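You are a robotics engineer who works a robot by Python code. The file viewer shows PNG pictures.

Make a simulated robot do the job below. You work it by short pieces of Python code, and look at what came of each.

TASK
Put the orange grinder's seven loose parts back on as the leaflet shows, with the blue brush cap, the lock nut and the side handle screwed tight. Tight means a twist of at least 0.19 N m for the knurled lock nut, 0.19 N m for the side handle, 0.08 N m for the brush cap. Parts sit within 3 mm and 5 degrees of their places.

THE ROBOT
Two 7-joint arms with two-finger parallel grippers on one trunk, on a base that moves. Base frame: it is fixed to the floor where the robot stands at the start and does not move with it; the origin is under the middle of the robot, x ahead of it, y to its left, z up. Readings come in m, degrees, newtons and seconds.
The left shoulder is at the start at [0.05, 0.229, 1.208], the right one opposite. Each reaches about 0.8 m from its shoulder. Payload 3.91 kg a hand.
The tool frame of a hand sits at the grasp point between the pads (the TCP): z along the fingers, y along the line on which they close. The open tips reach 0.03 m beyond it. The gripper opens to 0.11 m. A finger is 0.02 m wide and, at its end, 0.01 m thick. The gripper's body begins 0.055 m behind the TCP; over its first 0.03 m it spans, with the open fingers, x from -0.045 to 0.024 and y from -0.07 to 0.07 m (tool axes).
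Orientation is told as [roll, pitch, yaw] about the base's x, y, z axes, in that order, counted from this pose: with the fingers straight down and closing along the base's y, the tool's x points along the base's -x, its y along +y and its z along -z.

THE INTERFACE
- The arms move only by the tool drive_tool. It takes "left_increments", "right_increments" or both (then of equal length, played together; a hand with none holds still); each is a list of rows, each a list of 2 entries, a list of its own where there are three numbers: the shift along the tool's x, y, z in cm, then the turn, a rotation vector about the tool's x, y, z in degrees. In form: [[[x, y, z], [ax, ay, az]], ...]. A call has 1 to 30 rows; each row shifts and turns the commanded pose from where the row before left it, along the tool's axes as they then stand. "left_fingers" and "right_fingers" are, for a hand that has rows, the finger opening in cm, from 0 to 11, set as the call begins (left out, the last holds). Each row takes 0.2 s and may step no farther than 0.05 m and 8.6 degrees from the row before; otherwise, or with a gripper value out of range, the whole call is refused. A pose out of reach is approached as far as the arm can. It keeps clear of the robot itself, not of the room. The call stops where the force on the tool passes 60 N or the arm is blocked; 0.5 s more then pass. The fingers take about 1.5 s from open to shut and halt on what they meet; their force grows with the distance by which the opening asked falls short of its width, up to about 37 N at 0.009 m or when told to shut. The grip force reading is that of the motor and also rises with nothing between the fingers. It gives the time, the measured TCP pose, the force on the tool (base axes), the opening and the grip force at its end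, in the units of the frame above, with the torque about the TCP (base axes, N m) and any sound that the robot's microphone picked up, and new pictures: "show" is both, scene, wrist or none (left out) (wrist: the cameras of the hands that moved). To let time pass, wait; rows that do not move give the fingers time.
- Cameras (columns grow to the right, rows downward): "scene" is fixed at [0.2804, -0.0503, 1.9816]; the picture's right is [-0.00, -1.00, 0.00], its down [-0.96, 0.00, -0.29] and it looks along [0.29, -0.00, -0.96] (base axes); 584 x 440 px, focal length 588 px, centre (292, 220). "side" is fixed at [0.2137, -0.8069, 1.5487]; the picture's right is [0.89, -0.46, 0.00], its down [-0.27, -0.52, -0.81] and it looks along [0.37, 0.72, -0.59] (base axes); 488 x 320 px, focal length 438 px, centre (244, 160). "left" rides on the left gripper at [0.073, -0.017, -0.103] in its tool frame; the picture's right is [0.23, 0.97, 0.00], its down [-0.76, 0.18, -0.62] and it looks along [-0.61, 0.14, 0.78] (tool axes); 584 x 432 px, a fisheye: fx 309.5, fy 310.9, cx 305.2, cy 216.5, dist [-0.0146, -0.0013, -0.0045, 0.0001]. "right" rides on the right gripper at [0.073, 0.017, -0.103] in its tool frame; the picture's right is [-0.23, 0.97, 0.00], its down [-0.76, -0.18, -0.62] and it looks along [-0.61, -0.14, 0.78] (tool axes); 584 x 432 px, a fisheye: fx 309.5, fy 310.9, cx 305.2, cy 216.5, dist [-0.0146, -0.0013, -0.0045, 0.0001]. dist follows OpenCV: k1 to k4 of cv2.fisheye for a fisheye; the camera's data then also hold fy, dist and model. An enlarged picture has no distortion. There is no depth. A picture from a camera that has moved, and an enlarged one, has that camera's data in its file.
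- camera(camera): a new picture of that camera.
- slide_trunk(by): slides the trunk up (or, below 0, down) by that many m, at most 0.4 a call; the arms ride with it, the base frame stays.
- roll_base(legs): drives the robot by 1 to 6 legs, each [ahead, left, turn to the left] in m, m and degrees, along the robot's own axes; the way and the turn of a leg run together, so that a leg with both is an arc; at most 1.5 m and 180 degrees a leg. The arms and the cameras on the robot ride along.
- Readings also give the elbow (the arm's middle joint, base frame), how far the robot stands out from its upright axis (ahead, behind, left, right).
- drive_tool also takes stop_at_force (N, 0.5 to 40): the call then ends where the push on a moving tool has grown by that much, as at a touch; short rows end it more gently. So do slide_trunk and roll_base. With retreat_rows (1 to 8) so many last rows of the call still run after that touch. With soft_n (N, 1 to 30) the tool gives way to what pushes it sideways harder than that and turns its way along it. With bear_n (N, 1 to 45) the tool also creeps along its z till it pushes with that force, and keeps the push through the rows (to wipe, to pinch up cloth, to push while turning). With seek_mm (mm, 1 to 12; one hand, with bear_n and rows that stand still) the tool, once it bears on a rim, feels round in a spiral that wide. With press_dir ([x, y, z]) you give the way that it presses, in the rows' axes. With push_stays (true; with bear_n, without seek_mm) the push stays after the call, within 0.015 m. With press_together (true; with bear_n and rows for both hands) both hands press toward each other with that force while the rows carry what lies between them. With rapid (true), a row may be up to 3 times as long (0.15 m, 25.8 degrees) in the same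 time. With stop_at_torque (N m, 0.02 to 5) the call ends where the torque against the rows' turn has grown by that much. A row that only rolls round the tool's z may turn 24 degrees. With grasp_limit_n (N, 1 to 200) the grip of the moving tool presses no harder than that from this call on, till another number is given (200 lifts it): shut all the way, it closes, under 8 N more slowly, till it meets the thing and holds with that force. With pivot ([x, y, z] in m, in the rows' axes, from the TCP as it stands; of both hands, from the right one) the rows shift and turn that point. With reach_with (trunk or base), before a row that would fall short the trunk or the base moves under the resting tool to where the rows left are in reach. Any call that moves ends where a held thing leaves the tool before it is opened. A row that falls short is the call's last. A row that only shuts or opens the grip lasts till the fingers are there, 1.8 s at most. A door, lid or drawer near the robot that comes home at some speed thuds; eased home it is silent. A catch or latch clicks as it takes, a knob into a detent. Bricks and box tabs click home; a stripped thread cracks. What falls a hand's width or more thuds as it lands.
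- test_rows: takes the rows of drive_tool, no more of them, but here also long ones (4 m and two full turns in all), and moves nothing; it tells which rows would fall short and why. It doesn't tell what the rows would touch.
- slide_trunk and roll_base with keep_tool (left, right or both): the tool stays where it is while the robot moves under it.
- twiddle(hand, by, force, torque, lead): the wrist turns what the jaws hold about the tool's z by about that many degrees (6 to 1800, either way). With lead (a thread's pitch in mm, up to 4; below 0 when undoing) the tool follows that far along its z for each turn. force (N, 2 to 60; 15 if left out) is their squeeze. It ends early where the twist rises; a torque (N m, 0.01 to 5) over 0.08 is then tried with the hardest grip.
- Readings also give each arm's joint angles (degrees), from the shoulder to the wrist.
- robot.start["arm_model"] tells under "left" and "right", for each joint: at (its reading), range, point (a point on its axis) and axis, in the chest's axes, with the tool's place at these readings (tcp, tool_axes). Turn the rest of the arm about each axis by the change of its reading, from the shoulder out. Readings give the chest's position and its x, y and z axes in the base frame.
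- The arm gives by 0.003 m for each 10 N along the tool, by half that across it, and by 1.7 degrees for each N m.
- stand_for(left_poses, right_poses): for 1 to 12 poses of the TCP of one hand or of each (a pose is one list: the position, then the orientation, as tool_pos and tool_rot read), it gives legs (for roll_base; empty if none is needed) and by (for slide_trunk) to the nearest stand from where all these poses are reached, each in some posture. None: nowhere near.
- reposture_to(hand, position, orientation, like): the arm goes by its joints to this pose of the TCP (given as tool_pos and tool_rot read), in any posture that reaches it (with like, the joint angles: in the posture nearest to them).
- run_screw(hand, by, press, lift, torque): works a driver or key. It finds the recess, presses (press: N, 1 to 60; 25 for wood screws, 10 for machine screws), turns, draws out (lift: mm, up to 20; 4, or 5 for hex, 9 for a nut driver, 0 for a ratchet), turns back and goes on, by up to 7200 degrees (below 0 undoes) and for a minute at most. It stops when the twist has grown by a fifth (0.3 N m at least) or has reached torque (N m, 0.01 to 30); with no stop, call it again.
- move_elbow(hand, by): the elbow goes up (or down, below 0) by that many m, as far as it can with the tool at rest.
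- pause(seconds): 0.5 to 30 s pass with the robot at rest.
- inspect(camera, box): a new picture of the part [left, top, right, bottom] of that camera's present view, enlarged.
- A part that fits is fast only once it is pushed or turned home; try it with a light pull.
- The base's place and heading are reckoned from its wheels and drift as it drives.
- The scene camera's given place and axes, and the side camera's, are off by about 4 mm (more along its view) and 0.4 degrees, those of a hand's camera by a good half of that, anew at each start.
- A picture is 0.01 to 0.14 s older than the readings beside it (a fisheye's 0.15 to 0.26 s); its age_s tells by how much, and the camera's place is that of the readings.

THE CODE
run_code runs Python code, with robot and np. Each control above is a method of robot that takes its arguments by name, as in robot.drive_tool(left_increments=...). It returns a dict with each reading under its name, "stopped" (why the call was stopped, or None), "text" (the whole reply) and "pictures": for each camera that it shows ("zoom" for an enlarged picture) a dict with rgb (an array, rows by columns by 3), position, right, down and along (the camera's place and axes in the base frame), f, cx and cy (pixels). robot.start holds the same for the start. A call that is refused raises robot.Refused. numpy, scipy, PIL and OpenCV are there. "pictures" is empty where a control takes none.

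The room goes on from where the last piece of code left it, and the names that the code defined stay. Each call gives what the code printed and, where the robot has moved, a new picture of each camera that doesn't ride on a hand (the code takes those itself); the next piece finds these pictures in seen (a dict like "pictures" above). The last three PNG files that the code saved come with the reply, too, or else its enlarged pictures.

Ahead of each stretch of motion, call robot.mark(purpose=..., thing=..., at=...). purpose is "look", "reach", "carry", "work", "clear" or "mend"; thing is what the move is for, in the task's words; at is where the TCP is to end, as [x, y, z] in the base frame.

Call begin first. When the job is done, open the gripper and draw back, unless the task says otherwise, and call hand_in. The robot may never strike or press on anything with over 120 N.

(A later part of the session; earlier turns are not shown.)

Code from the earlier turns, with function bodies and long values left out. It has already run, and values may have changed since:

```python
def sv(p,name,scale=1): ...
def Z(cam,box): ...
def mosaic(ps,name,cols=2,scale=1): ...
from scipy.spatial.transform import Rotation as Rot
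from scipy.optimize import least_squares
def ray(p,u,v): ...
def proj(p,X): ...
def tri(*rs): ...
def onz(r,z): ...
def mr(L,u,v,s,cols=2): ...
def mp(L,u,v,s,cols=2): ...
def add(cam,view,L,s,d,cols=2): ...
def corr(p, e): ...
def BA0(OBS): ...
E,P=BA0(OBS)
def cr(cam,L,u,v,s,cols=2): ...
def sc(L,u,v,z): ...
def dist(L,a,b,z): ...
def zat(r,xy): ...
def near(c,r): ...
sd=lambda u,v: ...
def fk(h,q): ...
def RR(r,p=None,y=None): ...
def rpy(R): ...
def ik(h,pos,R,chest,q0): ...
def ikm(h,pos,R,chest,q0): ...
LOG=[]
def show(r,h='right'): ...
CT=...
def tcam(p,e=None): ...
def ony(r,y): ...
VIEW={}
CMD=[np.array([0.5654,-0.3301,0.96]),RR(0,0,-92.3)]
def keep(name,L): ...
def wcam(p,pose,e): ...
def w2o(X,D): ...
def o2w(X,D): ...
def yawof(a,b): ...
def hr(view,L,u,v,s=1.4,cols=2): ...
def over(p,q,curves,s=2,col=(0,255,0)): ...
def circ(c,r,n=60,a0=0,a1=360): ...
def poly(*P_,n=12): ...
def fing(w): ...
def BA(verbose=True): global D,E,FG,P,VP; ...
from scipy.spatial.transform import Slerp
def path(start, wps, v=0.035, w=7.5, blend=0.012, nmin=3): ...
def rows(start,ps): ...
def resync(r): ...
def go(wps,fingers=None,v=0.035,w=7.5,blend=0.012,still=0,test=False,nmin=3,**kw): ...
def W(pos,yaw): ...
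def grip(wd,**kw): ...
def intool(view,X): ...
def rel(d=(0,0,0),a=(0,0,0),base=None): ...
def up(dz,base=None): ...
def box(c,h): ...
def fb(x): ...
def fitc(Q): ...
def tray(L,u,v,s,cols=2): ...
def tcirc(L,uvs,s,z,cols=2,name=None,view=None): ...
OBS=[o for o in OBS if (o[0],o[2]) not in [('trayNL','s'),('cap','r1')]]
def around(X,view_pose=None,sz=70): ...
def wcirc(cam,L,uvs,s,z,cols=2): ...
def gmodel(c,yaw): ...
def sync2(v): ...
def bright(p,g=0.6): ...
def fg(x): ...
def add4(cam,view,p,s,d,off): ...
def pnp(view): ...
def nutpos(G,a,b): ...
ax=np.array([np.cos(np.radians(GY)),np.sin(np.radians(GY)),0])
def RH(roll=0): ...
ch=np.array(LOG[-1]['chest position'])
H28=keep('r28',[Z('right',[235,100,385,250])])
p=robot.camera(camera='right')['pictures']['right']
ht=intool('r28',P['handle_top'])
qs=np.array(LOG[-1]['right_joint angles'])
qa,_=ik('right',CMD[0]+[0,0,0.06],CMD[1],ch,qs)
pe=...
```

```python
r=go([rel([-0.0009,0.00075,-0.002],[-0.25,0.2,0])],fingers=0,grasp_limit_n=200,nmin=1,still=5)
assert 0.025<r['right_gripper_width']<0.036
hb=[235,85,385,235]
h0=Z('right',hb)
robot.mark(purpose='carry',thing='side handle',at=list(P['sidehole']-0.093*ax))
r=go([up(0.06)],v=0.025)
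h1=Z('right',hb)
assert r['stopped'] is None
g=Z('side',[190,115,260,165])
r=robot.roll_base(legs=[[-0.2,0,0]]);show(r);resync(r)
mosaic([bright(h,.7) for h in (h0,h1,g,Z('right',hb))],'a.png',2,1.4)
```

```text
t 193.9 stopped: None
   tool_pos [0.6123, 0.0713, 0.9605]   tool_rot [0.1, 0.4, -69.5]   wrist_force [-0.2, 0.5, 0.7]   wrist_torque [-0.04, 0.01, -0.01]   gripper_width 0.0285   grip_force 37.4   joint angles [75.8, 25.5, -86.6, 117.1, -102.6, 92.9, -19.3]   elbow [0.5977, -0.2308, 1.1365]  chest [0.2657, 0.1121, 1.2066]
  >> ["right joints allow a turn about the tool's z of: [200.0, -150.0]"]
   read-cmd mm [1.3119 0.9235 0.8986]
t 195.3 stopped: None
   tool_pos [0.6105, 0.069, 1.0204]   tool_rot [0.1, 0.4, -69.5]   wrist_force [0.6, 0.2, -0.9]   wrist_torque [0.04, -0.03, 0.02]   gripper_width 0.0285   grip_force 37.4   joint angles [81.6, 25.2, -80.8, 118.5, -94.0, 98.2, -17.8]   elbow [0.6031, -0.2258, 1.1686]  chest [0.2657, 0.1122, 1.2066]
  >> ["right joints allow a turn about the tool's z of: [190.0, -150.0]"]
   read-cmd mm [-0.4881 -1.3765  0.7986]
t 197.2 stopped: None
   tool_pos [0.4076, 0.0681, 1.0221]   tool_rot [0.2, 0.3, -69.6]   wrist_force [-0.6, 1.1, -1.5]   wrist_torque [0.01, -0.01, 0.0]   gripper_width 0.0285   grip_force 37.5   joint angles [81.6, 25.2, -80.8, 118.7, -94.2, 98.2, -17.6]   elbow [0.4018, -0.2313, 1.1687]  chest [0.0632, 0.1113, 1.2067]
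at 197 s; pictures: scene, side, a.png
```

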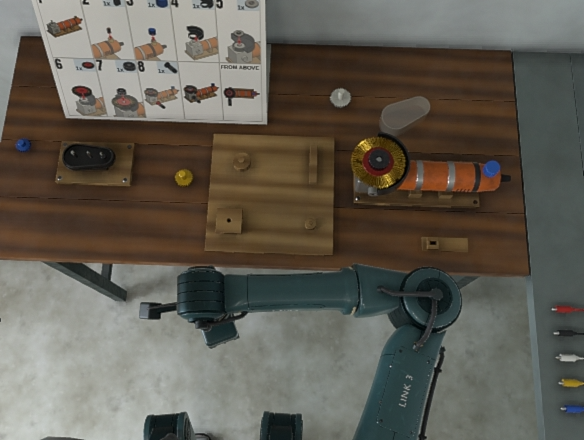

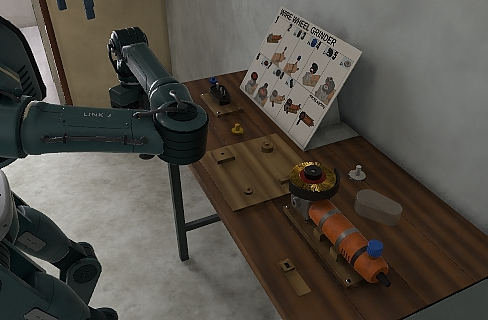

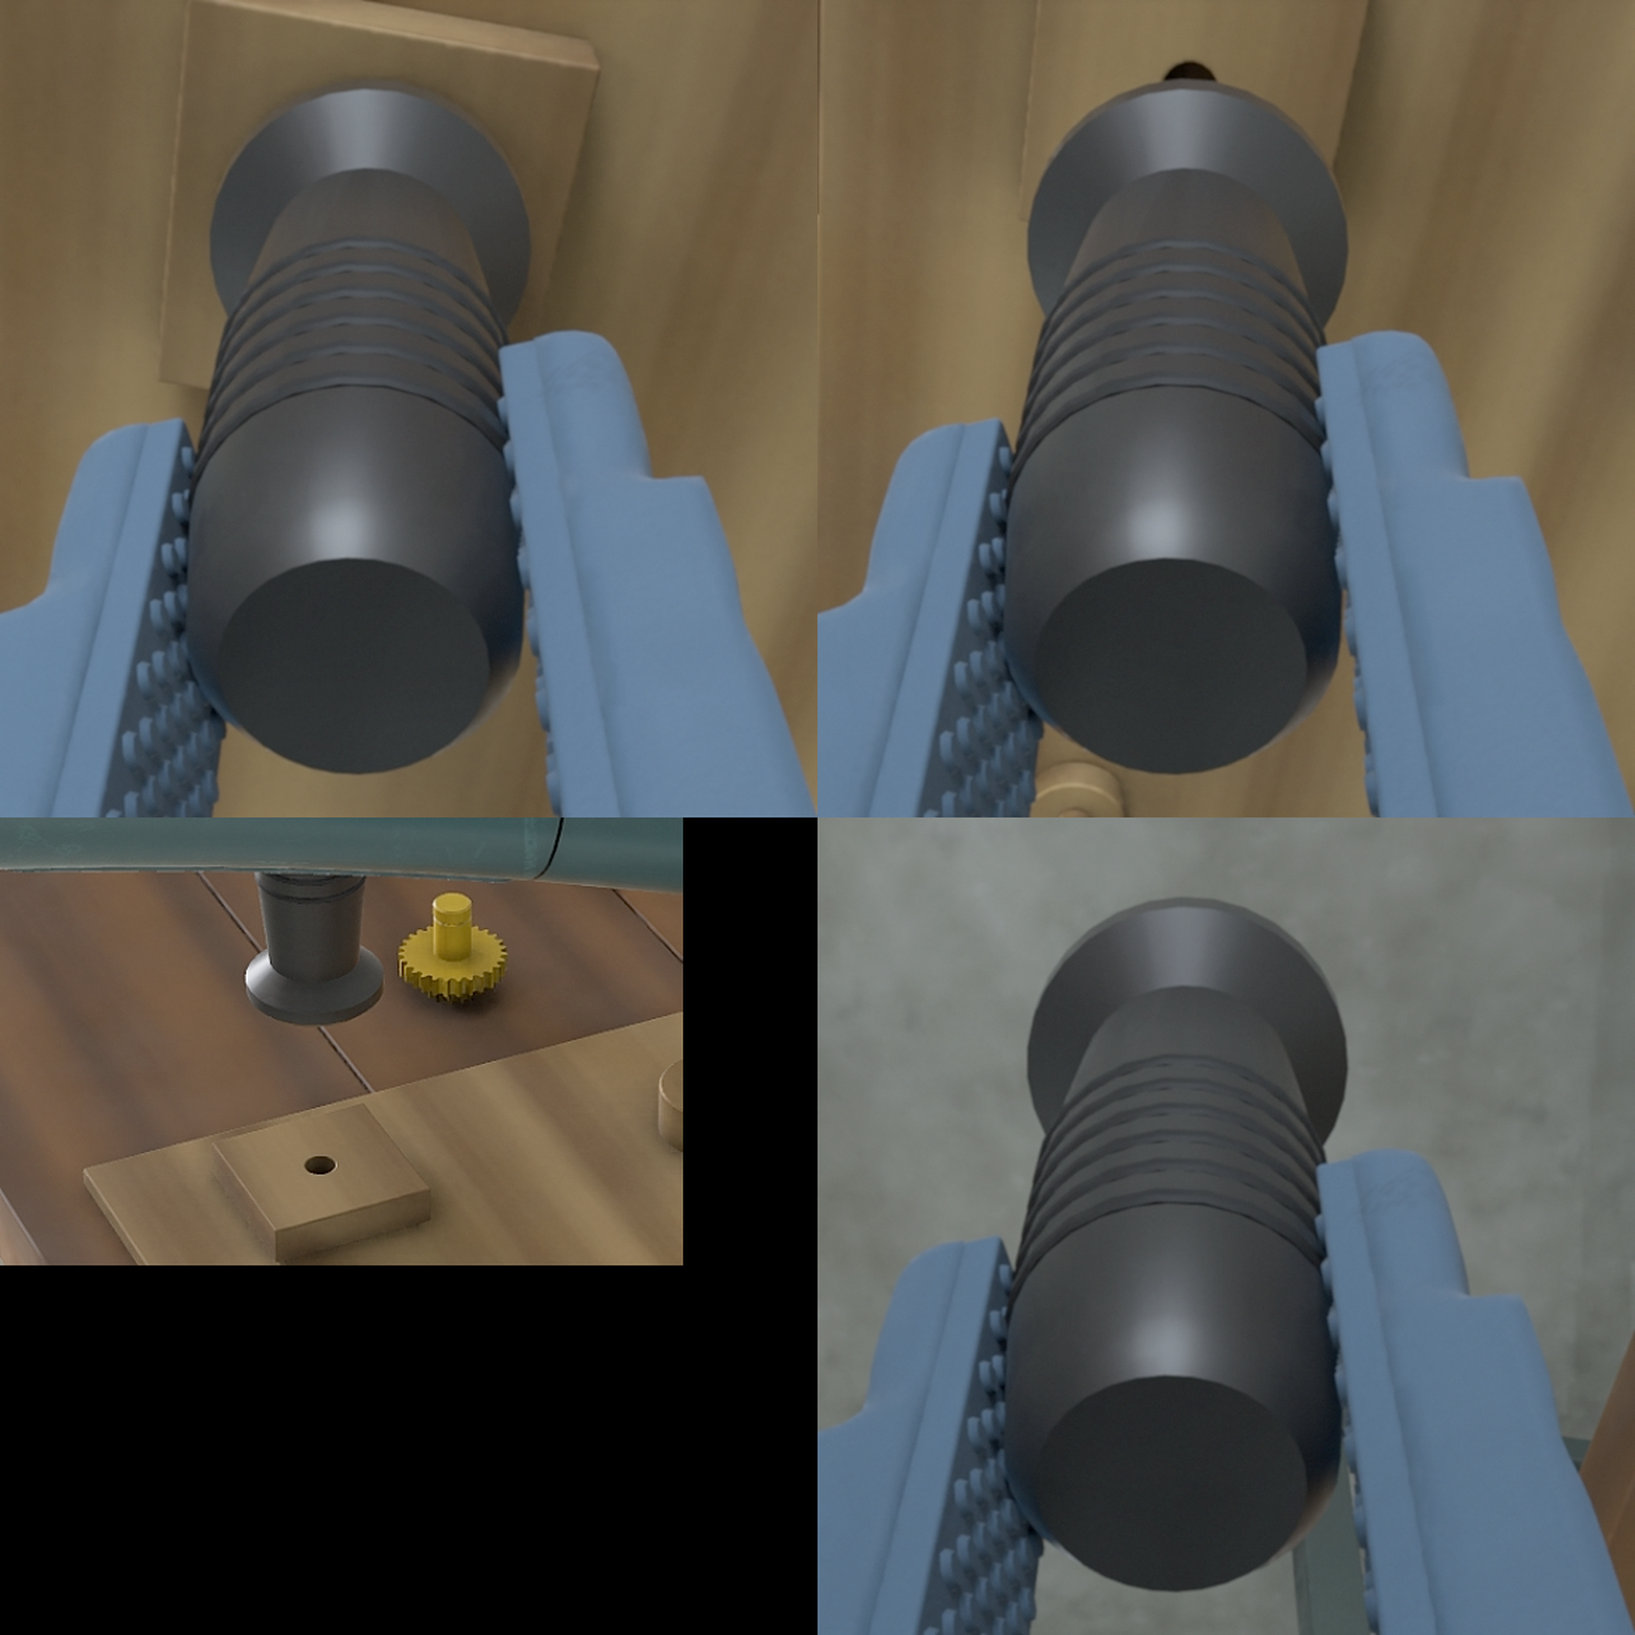

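```python
c2=np.array(LOG[-1]['chest position'])
pe=P['sidehole']-0.14*ax;pe[2]=0.912
tg=W(pe,RH())
qb,e,m=ikm('right',tg[0],tg[1],c2,np.array([33,62,-81,103,-61,-60,-141.]));print(qb,e,m)
import warnings
with warnings.catch_warnings():
    warnings.simplefilter('ignore');o=rpy(tg[1])
print(o,np.abs(RR(o)-tg[1]).max())
r=robot.reposture_to(hand='right',position=[float(x) for x in tg[0]],orientation=[float(x) for x in o],like=[float(x) for x in qb]);show(r)
CMD[0],CMD[1]=tg
p=robot.camera(camera='right')['pictures']['right']
H29=keep('r29',[Z('right',hb),around(P['sidehole'])])
G29=[Z('scene',[325,170,425,245]),Z('side',[240,180,330,250])]
mosaic([bright(h,.7) for h in H29+G29],'a.png',2,1.4);sv(bright(p,.7),'b.png',1.5)
```

```text
[  33.7796   67.7147  -87.9221  112.7964  -62.0113  -66.8569 -141.8541] 0.0004788080524904305 30.145907443462534
[ 90.       0.     -92.1636] 6.869504964868156e-16
Traceback (most recent call last):
  File "code73", line 10, in <module>
    r=robot.reposture_to(hand='right',position=[float(x) for x in tg[0]],orientation=[float(x) for x in o],like=[float(x) for x in qb]);show(r)
Refused: it found no way there; nothing moved
at 197 s; pictures: scene, side
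```

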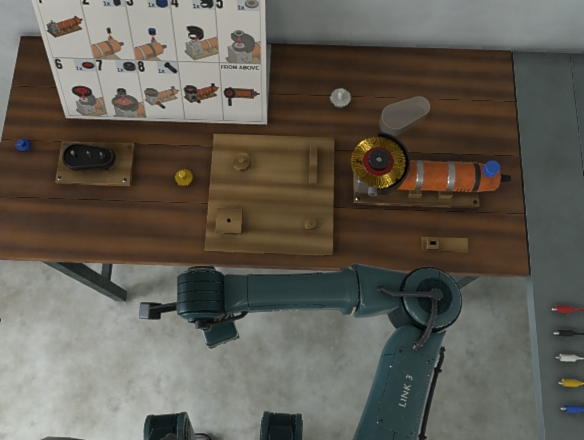

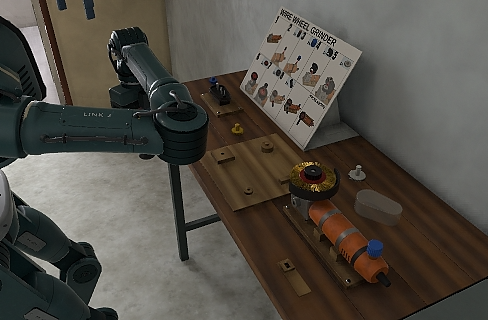

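```python
qs=np.array(LOG[-1]['right_joint angles'])
def jpath(qa,qb,n):
    t0,R0_,_=fk('right',qa);t1,R1,_=fk('right',qb)
    d0=CMD[0]-(t0+c2);d1=tg[0]-(t1+c2);r0=Rot.from_matrix(CMD[1]@R0_.T).as_rotvec();r1=Rot.from_matrix(tg[1]@R1.T).as_rotvec()
    sp_=np.minimum(1,np.minimum(np.arange(1,n+1),np.arange(n,0,-1))/2);u=np.cumsum(sp_)/sp_.sum()
    out=[]
    for s_ in u:
        t,R,_=fk('right',qa+(qb-qa)*s_)
        U_,_,V_=np.linalg.svd(Rot.from_rotvec(r0*(1-s_)+r1*s_).as_matrix()@R)
        out.append((t+c2+d0*(1-s_)+d1*s_,U_@V_))
    return out
ps=jpath(qs,qb,30);rw=rows(CMD,ps);print(max(np.linalg.norm(x[0]) for x in rw),max(np.linalg.norm(x[1]) for x in rw))
print(robot.test_rows(right_increments=rw)['text'])
for roll in (0,45,90):
    print(roll,end=' ');go([W(pe,RH(roll))],test=True)
for mid in ([0.45,-0.02,0.95],[0.45,-0.1,0.94],[0.47,-0.15,0.93]):
    # midway the tool lies along the forearm
    for zz in ([0.15,0.93,-0.32],[0.35,0.8,-0.5],[0.45,0.7,-0.55]):
        z=np.array(zz)/np.linalg.norm(zz)
        Ra=Rot.align_vectors([z],[CMD[1][:,2]])[0].as_matrix()@CMD[1];Rb=Rot.align_vectors([z],[tg[1][:,2]])[0].as_matrix()@tg[1]
        Rm=Rot.from_matrix([Ra,Rb]).mean().as_matrix()
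        print(mid,zz,end=' ');go([(np.array(mid),Rm),tg],test=True)
```

```text
3.1501844533063745 7.885045879644548
every row is in reach
0 15 right hand would fall short: row 8, 9, 10, 11, 12, 13, 14, 15 (row 8: joint 5 at its end (1 is at the shoulder); short by 0.008 m and 2.0 degrees; another posture of the arm reaches the last pose; with reach_with the robot looks for a place from which the rows are in reach)
45 17 every row is in reach
90 20 every row is in reach
[0.45, -0.02, 0.95] [0.15, 0.93, -0.32] 24 every row is in reach
[0.45, -0.02, 0.95] [0.35, 0.8, -0.5] 20 every row is in reach
[0.45, -0.02, 0.95] [0.45, 0.7, -0.55] 19 every row is in reach
[0.45, -0.1, 0.94] [0.15, 0.93, -0.32] 24 every row is in reach
[0.45, -0.1, 0.94] [0.35, 0.8, -0.5] 20 every row is in reach
[0.45, -0.1, 0.94] [0.45, 0.7, -0.55] 19 every row is in reach
[0.47, -0.15, 0.93] [0.15, 0.93, -0.32] 24 every row is in reach
[0.47, -0.15, 0.93] [0.35, 0.8, -0.5] 20 every row is in reach
[0.47, -0.15, 0.93] [0.45, 0.7, -0.55] 19 every row is in reach
at 197 s; pictures: scene, side
```

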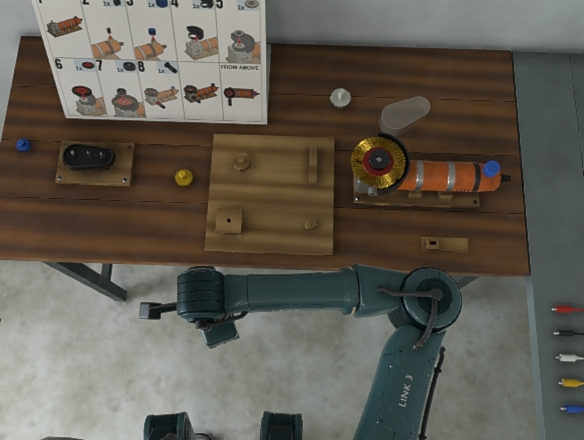

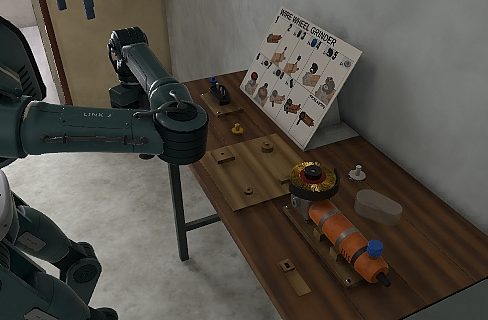

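```python
z=np.array([0.35,0.8,-0.5]);z/=np.linalg.norm(z)
Ra=Rot.align_vectors([z],[CMD[1][:,2]])[0].as_matrix()@CMD[1];Rb=Rot.align_vectors([z],[tg[1][:,2]])[0].as_matrix()@tg[1]
Rm=Rot.from_matrix([Ra,Rb]).mean().as_matrix()
wps=[(np.array([0.45,-0.08,0.955]),Rm),tg]
print(min((t+R[:,2]*.102)[2] for t,R in path(CMD,wps)))
go(wps,test=True)
r=go(wps)
p=robot.camera(camera='right')['pictures']['right']
H29=keep('r29',[Z('right',hb),around(P['sidehole'])]);sync2('r29')
G29=[Z('scene',[325,170,425,245]),Z('side',[240,180,330,250])]
mosaic([bright(h,.7) for h in H29+G29],'a.png',2,1.4);sv(bright(p,.7),'b.png',1.5)
```

```text
0.8984058156934901
20 every row is in reach
t 202.6 stopped: None
   tool_pos [0.5139, -0.2043, 0.9133]   tool_rot [90.0, 0.3, -92.3]   wrist_force [0.7, 0.5, -1.1]   wrist_torque [0.02, 0.04, 0.02]   gripper_width 0.0285   grip_force 36.9   joint angles [58.6, 65.7, -118.0, 113.2, -57.1, -76.3, -136.3]   elbow [0.2331, -0.3895, 1.1214]  chest [0.0646, 0.112, 1.2054]
  >> ["right joints allow a turn about the tool's z of: [310.0, -40.0]"]
   read-cmd mm [0.466  1.5639 1.3   ]
r29 cmd [ 0.5134 -0.2059  0.912 ] [ 90.       0.     -92.1636] by cam [ 0.5128 -0.2062  0.9115] [ 90.0129   0.2263 -92.2239]
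at 203 s; pictures: scene, side, a.png, b.png
```

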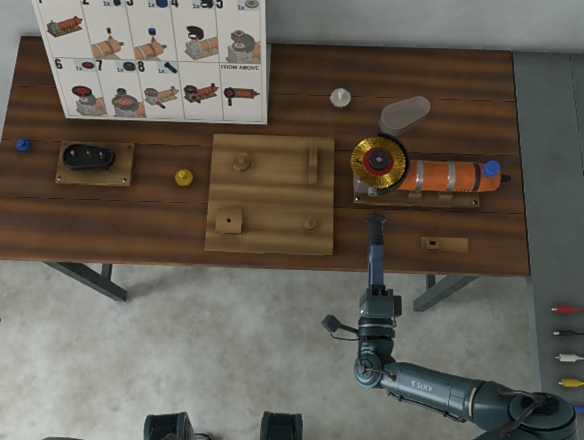

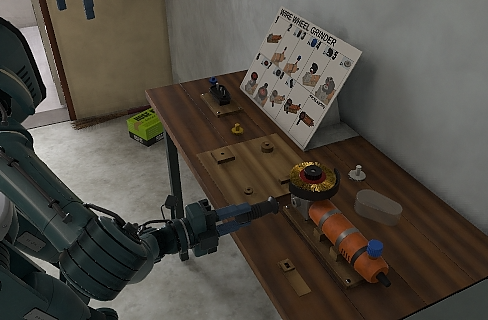

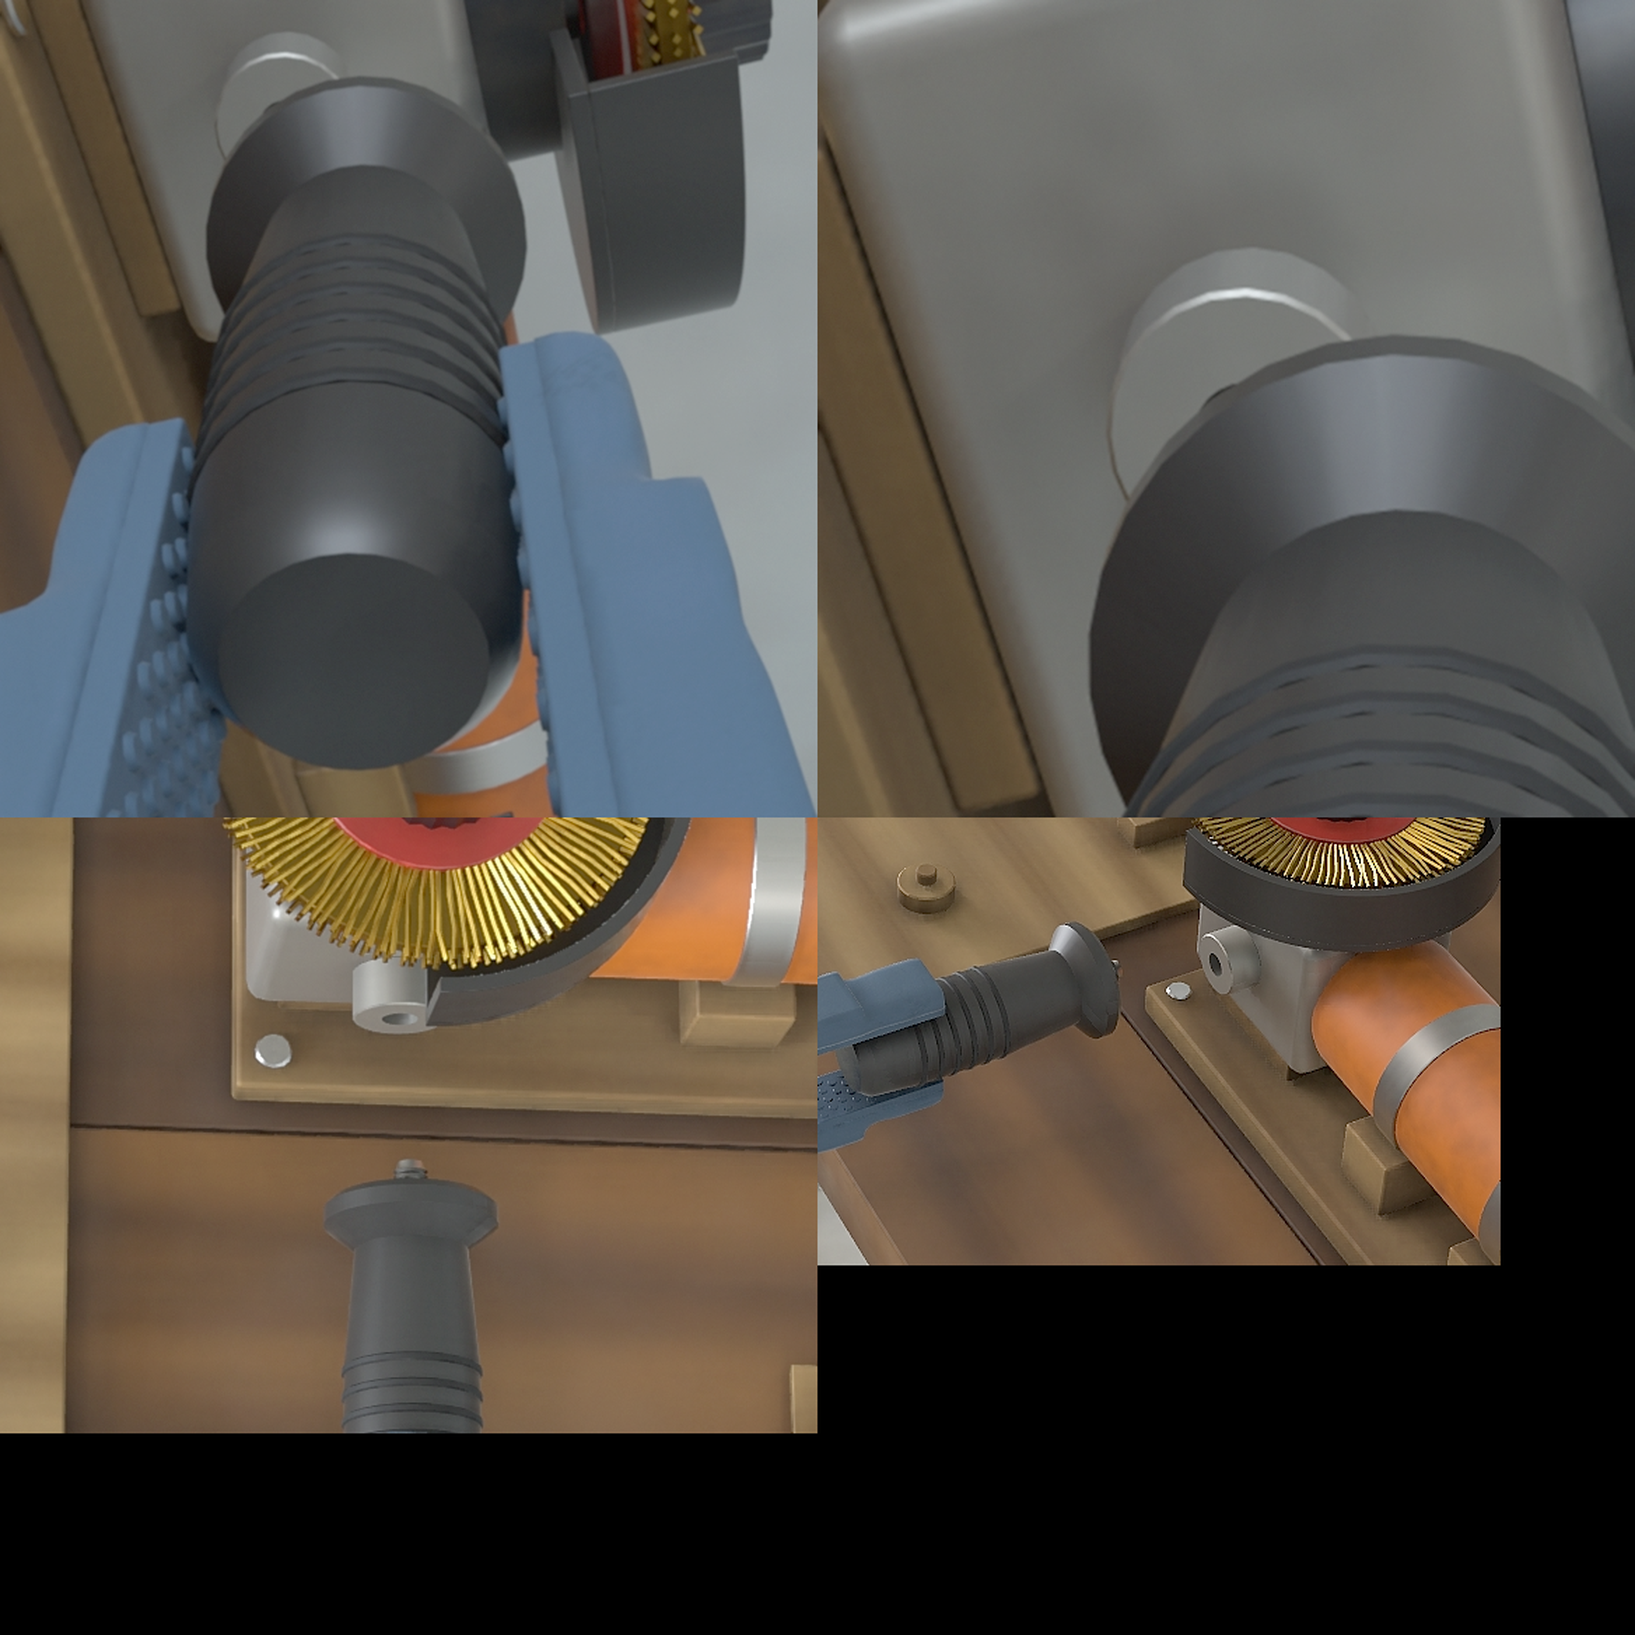

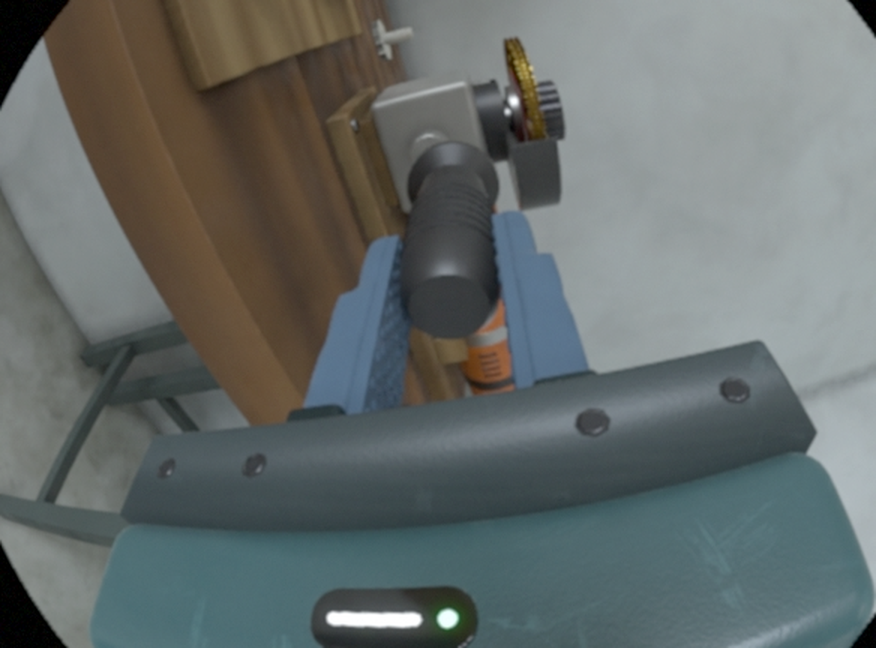

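```python
H29b=[Z('right',[300,35,385,120]),around((P['bolt1']+P['baseNL'])/2)]
G29b=[Z('scene',[350,185,410,230]),Z('side',[258,187,308,220])]
mosaic([bright(h,.7) for h in H29b+G29b],'a.png',2,1.4)
for zt in(-0.002,-0.001):
    tcirc(H29,[(353,553),(355,770),(218,661),(489,661),(258,584),(450,585),(259,738),(450,738)],1.4,zt)
    tcirc(H29,[(206,242),(526,242),(367,85),(252,130),(482,130),(226,314),(508,312)],1.4,zt+0.0855)
```

```text
centre [-1.1468 -0.8424] r 11.132362232401475 err [-0.04  0.01  0.04  0.   -0.02  0.05 -0.01 -0.02]
centre [0.1287 0.056 ] r 19.985488099203636 err [ 0.04 -0.05 -0.15 -0.01  0.19  0.02 -0.04]
centre [-1.8672 -1.0319] r 11.241317618119929 err [-0.04  0.01  0.04  0.   -0.02  0.05 -0.01 -0.02]
centre [-0.2567 -0.0424] r 20.091978782097236 err [ 0.04 -0.05 -0.15 -0.01  0.2   0.02 -0.04]
at 203 s; pictures: a.png
```

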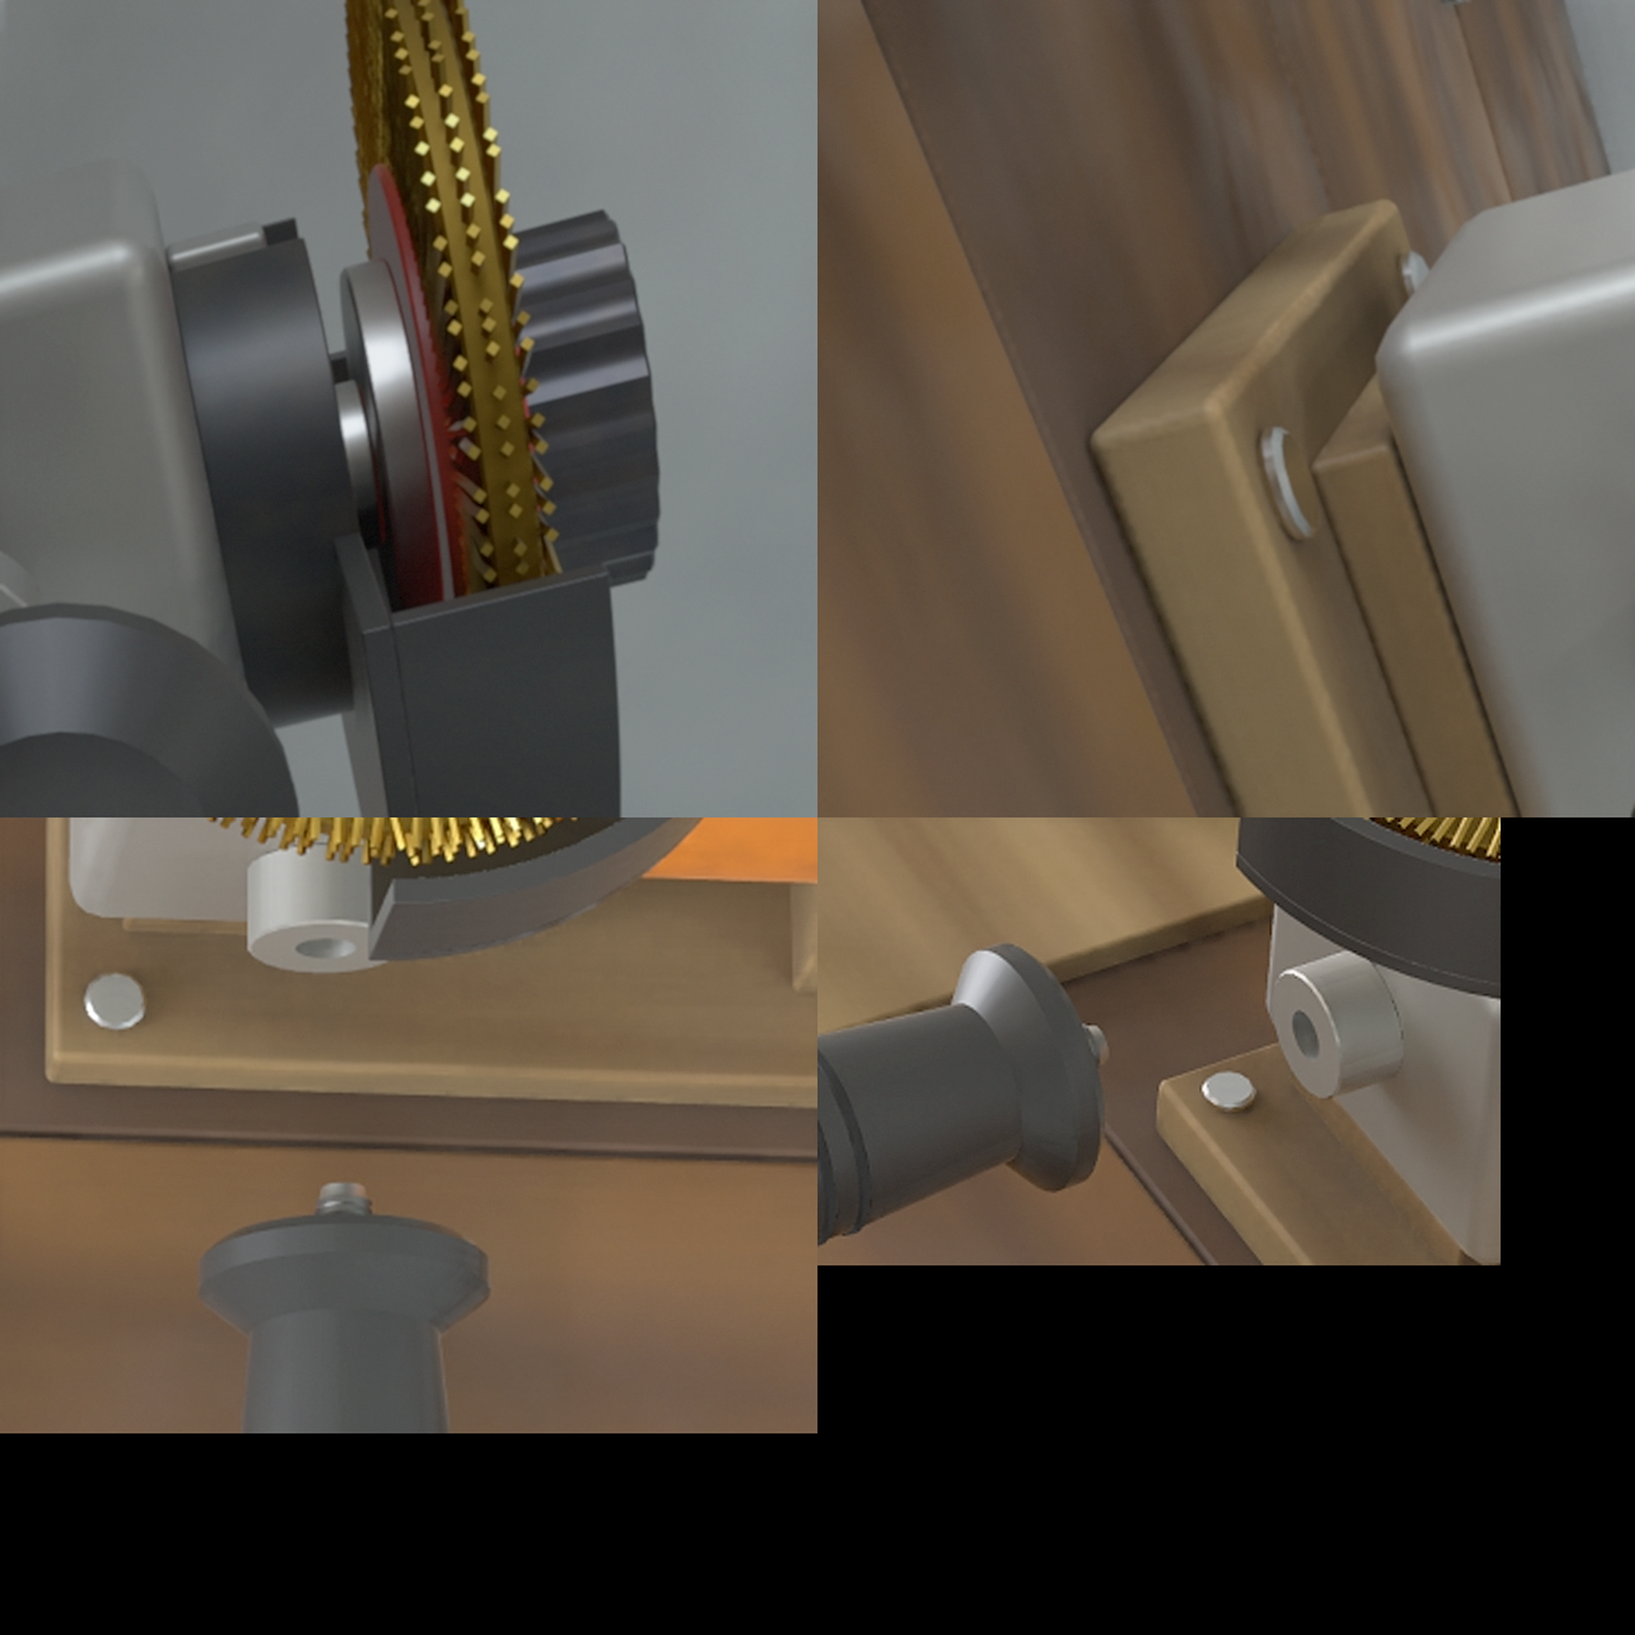

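```python
add('right','r29',H29b,1.4,{'g2near':(607,572),'baseNL':(1211,404),'bolt1':(1298,483)})
tcirc(H29,[(1113,430),(1128,363),(1168,321),(1252,301),(1330,333),(1120,475)],1.4,0.139,name='sidehole',view='r29')
def pnp2(view,extra=None,sp_=0.004):
    ob=[o for o in OBS if o[2]==view and o[0] in P]
    t0,R0_=VIEW[view]['read']
    def f(x):
        pose=(t0+x[:3],Rot.from_rotvec(x[3:]).as_matrix()@R0_);res=[]
        for n,c,vw,p,u,v in ob:
            o,d=ray(wcam(p,pose,E['right']),u,v);res+=list(np.cross(P[n]-o,d)/0.0002)
        for k in('read','cam'):
            res+=list((pose[0]-VIEW[view][k][0])/[sp_,sp_,.001])+list(Rot.from_matrix(pose[1]@VIEW[view][k][1].T).as_rotvec()/[.002,.002,.008])
        for Xt,(o,d) in (extra or []): res+=list(np.cross(pose[0]+pose[1]@Xt-o,d)/0.0003)
        return res
    s=least_squares(f,np.zeros(6),x_scale=1e-3)
    VP[view]=(t0+s.x[:3],Rot.from_rotvec(s.x[3:]).as_matrix()@R0_)
    print(view,VP[view][0],rpy(VP[view][1]),'max res',np.abs(s.fun).max().round(1))
pnp2('r29')
tip,er=tri(cr('scene',G29b[:1],342,1189-817.6,1.4,1),cr('side',G29b[1:],1100-817.6,1044-817.6,1.4,1));print('tip',tip,er,intool('r29',tip))
hole,er=tri(cr('scene',G29b[:1],325,948-817.6,1.4,1),cr('side',G29b[1:],1306-817.6,1034.5-817.6,1.4,1));print('hole',hole,er,intool('r29',hole),P['sidehole'])
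t,R=VP['r29']
HM=[circ([-.0007,-.0007,-.0026],.011,30),circ([.0003,.0001,.0829],.02,40),circ([.0003,.0001,.0869],.02,40),circ([.0004,.0002,.0989],.003,16)]
M=[t+m@R.T for m in HM]
mosaic([over(bright(G29b[0],.7),corr(G29b[0],E['scene']),M,1.6),over(bright(G29b[1],.7),corr(G29b[1],E['side']),M,1.9),over(bright(G29[1],.7),corr(G29[1],E['side']),M+[t+fing(.0303)@R.T+R[:,2]*.0023],1.9)],'a.png')
```

```text
centre [  0.3637 -13.1794] r 10.351758929652249 err [-0.06  0.1   0.01 -0.1   0.06 -0.  ]
r29 [ 0.5131 -0.2078  0.9118] [ 90.0144   0.307  -92.1377] max res 2.3
tip [ 0.6117 -0.2114  0.9127] [np.float64(0.5), np.float64(0.5)] [0.0001 0.0008 0.0987]
hole [ 0.6515 -0.2124  0.8993] [np.float64(0.2), np.float64(0.2)] [ 0.0005 -0.0126  0.1385] [ 0.6518 -0.2123  0.8988]
at 203 s; pictures: a.png
```

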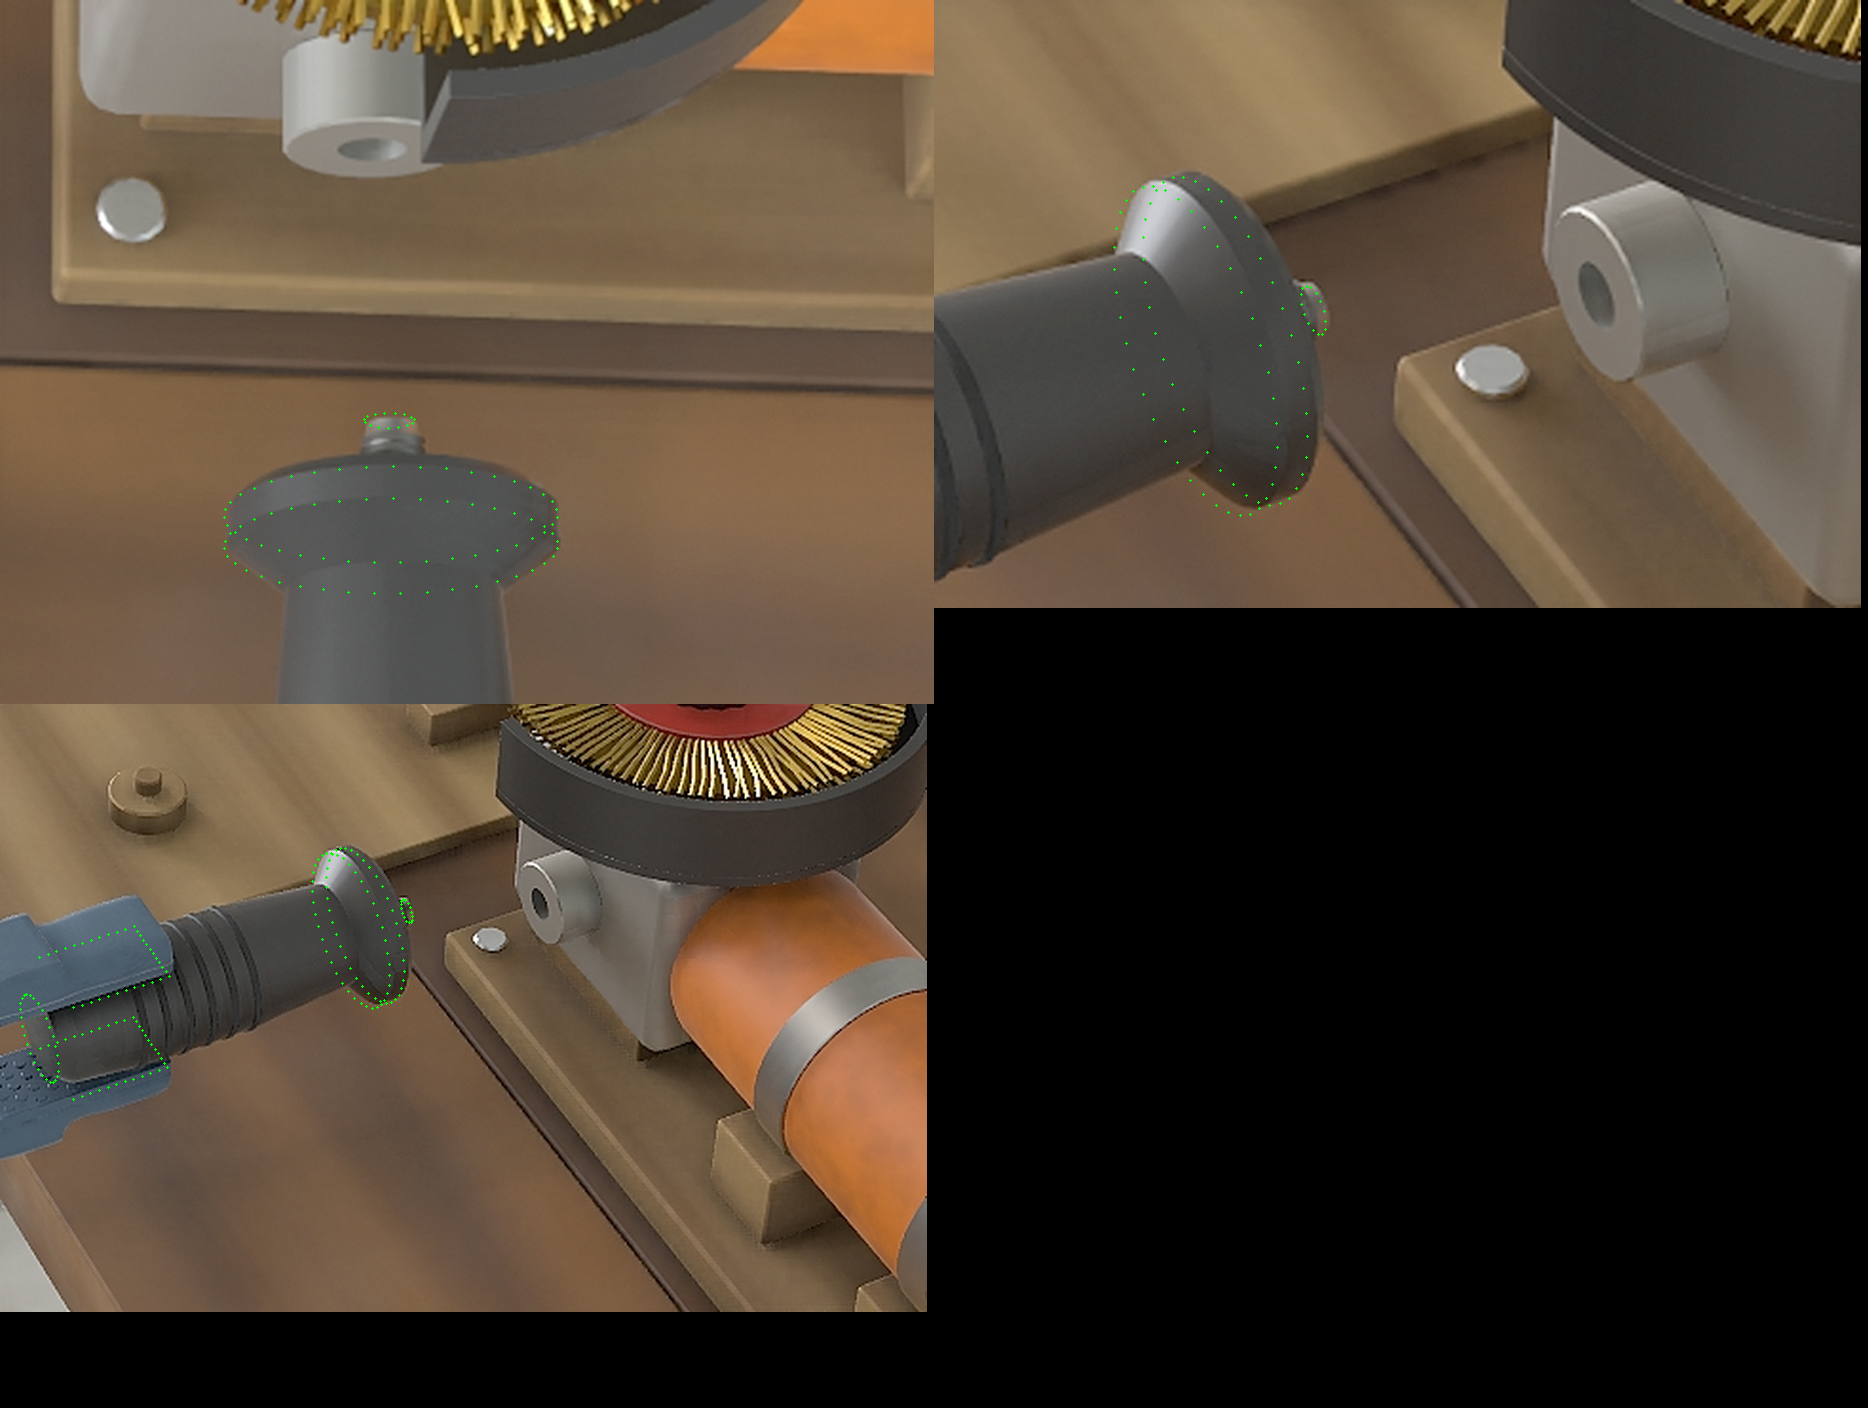

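```python
r=go([rel([0.0003,-0.0132,0.025]),rel([0.0003,-0.0132,0.0365])],v=0.01,blend=0.003)
H30=keep('r30',[Z('right',hb)])
G30=[Z('scene',[352,180,402,218]),Z('side',[272,188,314,216])]
mosaic([bright(h,.7) for h in G30],'a.png',2,1.6)
```

```text
t 204.2 stopped: None
   tool_pos [0.5507, -0.2076, 0.897]   tool_rot [90.1, 0.2, -92.3]   wrist_force [-0.4, -0.3, -1.8]   wrist_torque [0.01, 0.03, 0.01]   gripper_width 0.0285   grip_force 36.8   joint angles [58.9, 61.0, -115.8, 105.0, -54.9, -72.7, -133.8]   elbow [0.2536, -0.3781, 1.1128]  chest [0.0646, 0.112, 1.2054]
  >> ["right joints allow a turn about the tool's z of: [310.0, -40.0]"]
   read-cmd mm [ 0.8636 -1.2837 -2.2241]
r30 cmd [ 0.5498 -0.2063  0.8992] [ 90.0065   0.2631 -92.262 ] by cam [ 0.5516 -0.2089  0.8977] [ 90.038    0.1736 -92.3057]
at 204 s; pictures: scene, side, a.png
```

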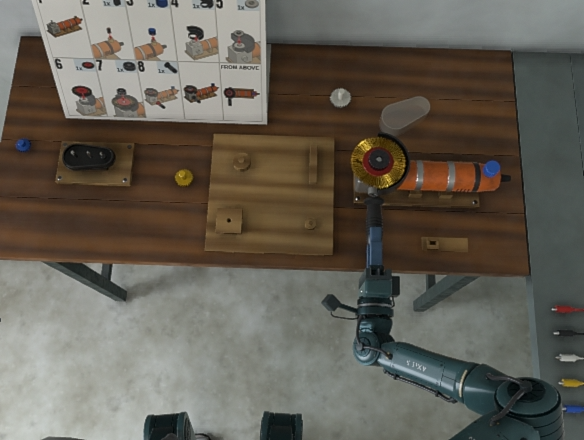

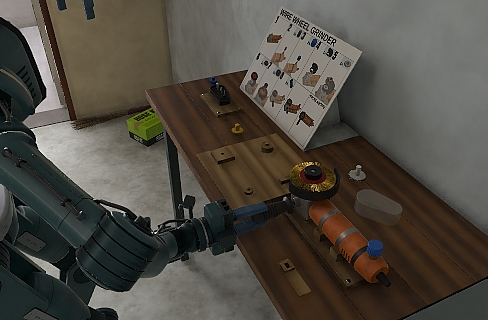

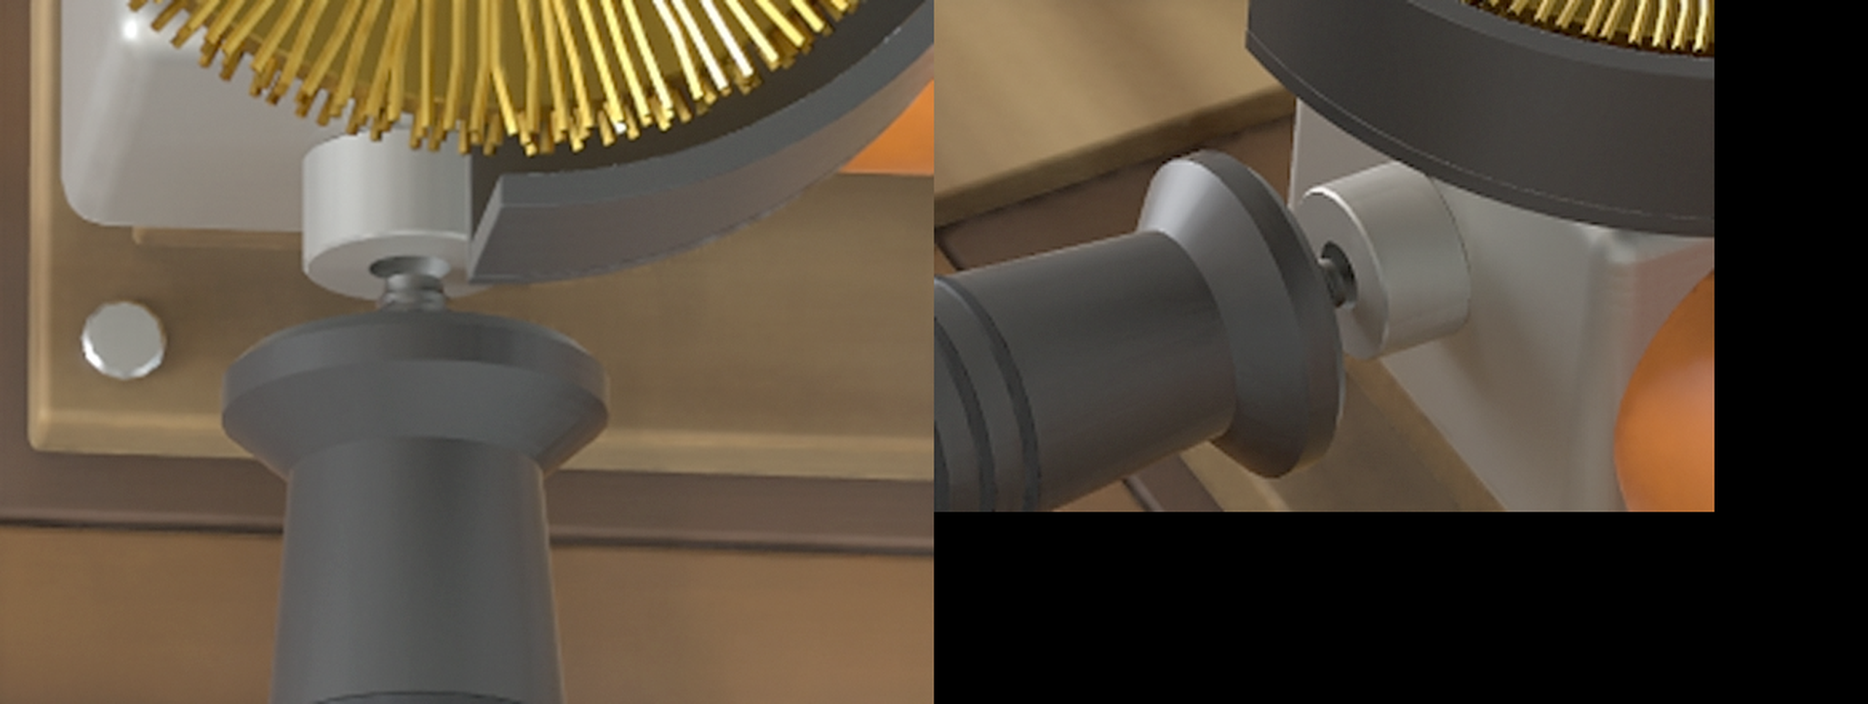

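```python
a0,e0=tri(cr('scene',G29b[:1],345,398.4+62,1.4,1),cr('side',G29b[1:],1030-817.6,1067-817.6,1.4,1))
k=G30[0]['f']*1.6/(G29b[0]['f']*1.4)
a1,e1_=tri(cr('scene',G30[:1],414.7,310+62*k*1.07,1.6,1),cr('side',G30[1:],1243-934.4,313.5,1.6,1))
print(a0,e0,a1,e1_);tip2=tip+a1-a0;print('hole-tip',RH().T@(hole-tip2)*1000)
H30b=[around(P['g2near']),around((P['bolt1']+P['baseNL'])/2)];mosaic([bright(h,.7) for h in H30b],'a.png',2,1.4)
```

```text
[ 0.5988 -0.2112  0.913 ] [np.float64(0.55), np.float64(0.55)] [ 0.6374 -0.2126  0.8987] [np.float64(0.42), np.float64(0.42)]
hole-tip [0.3621 0.8709 1.1603]
at 204 s; pictures: a.png
```

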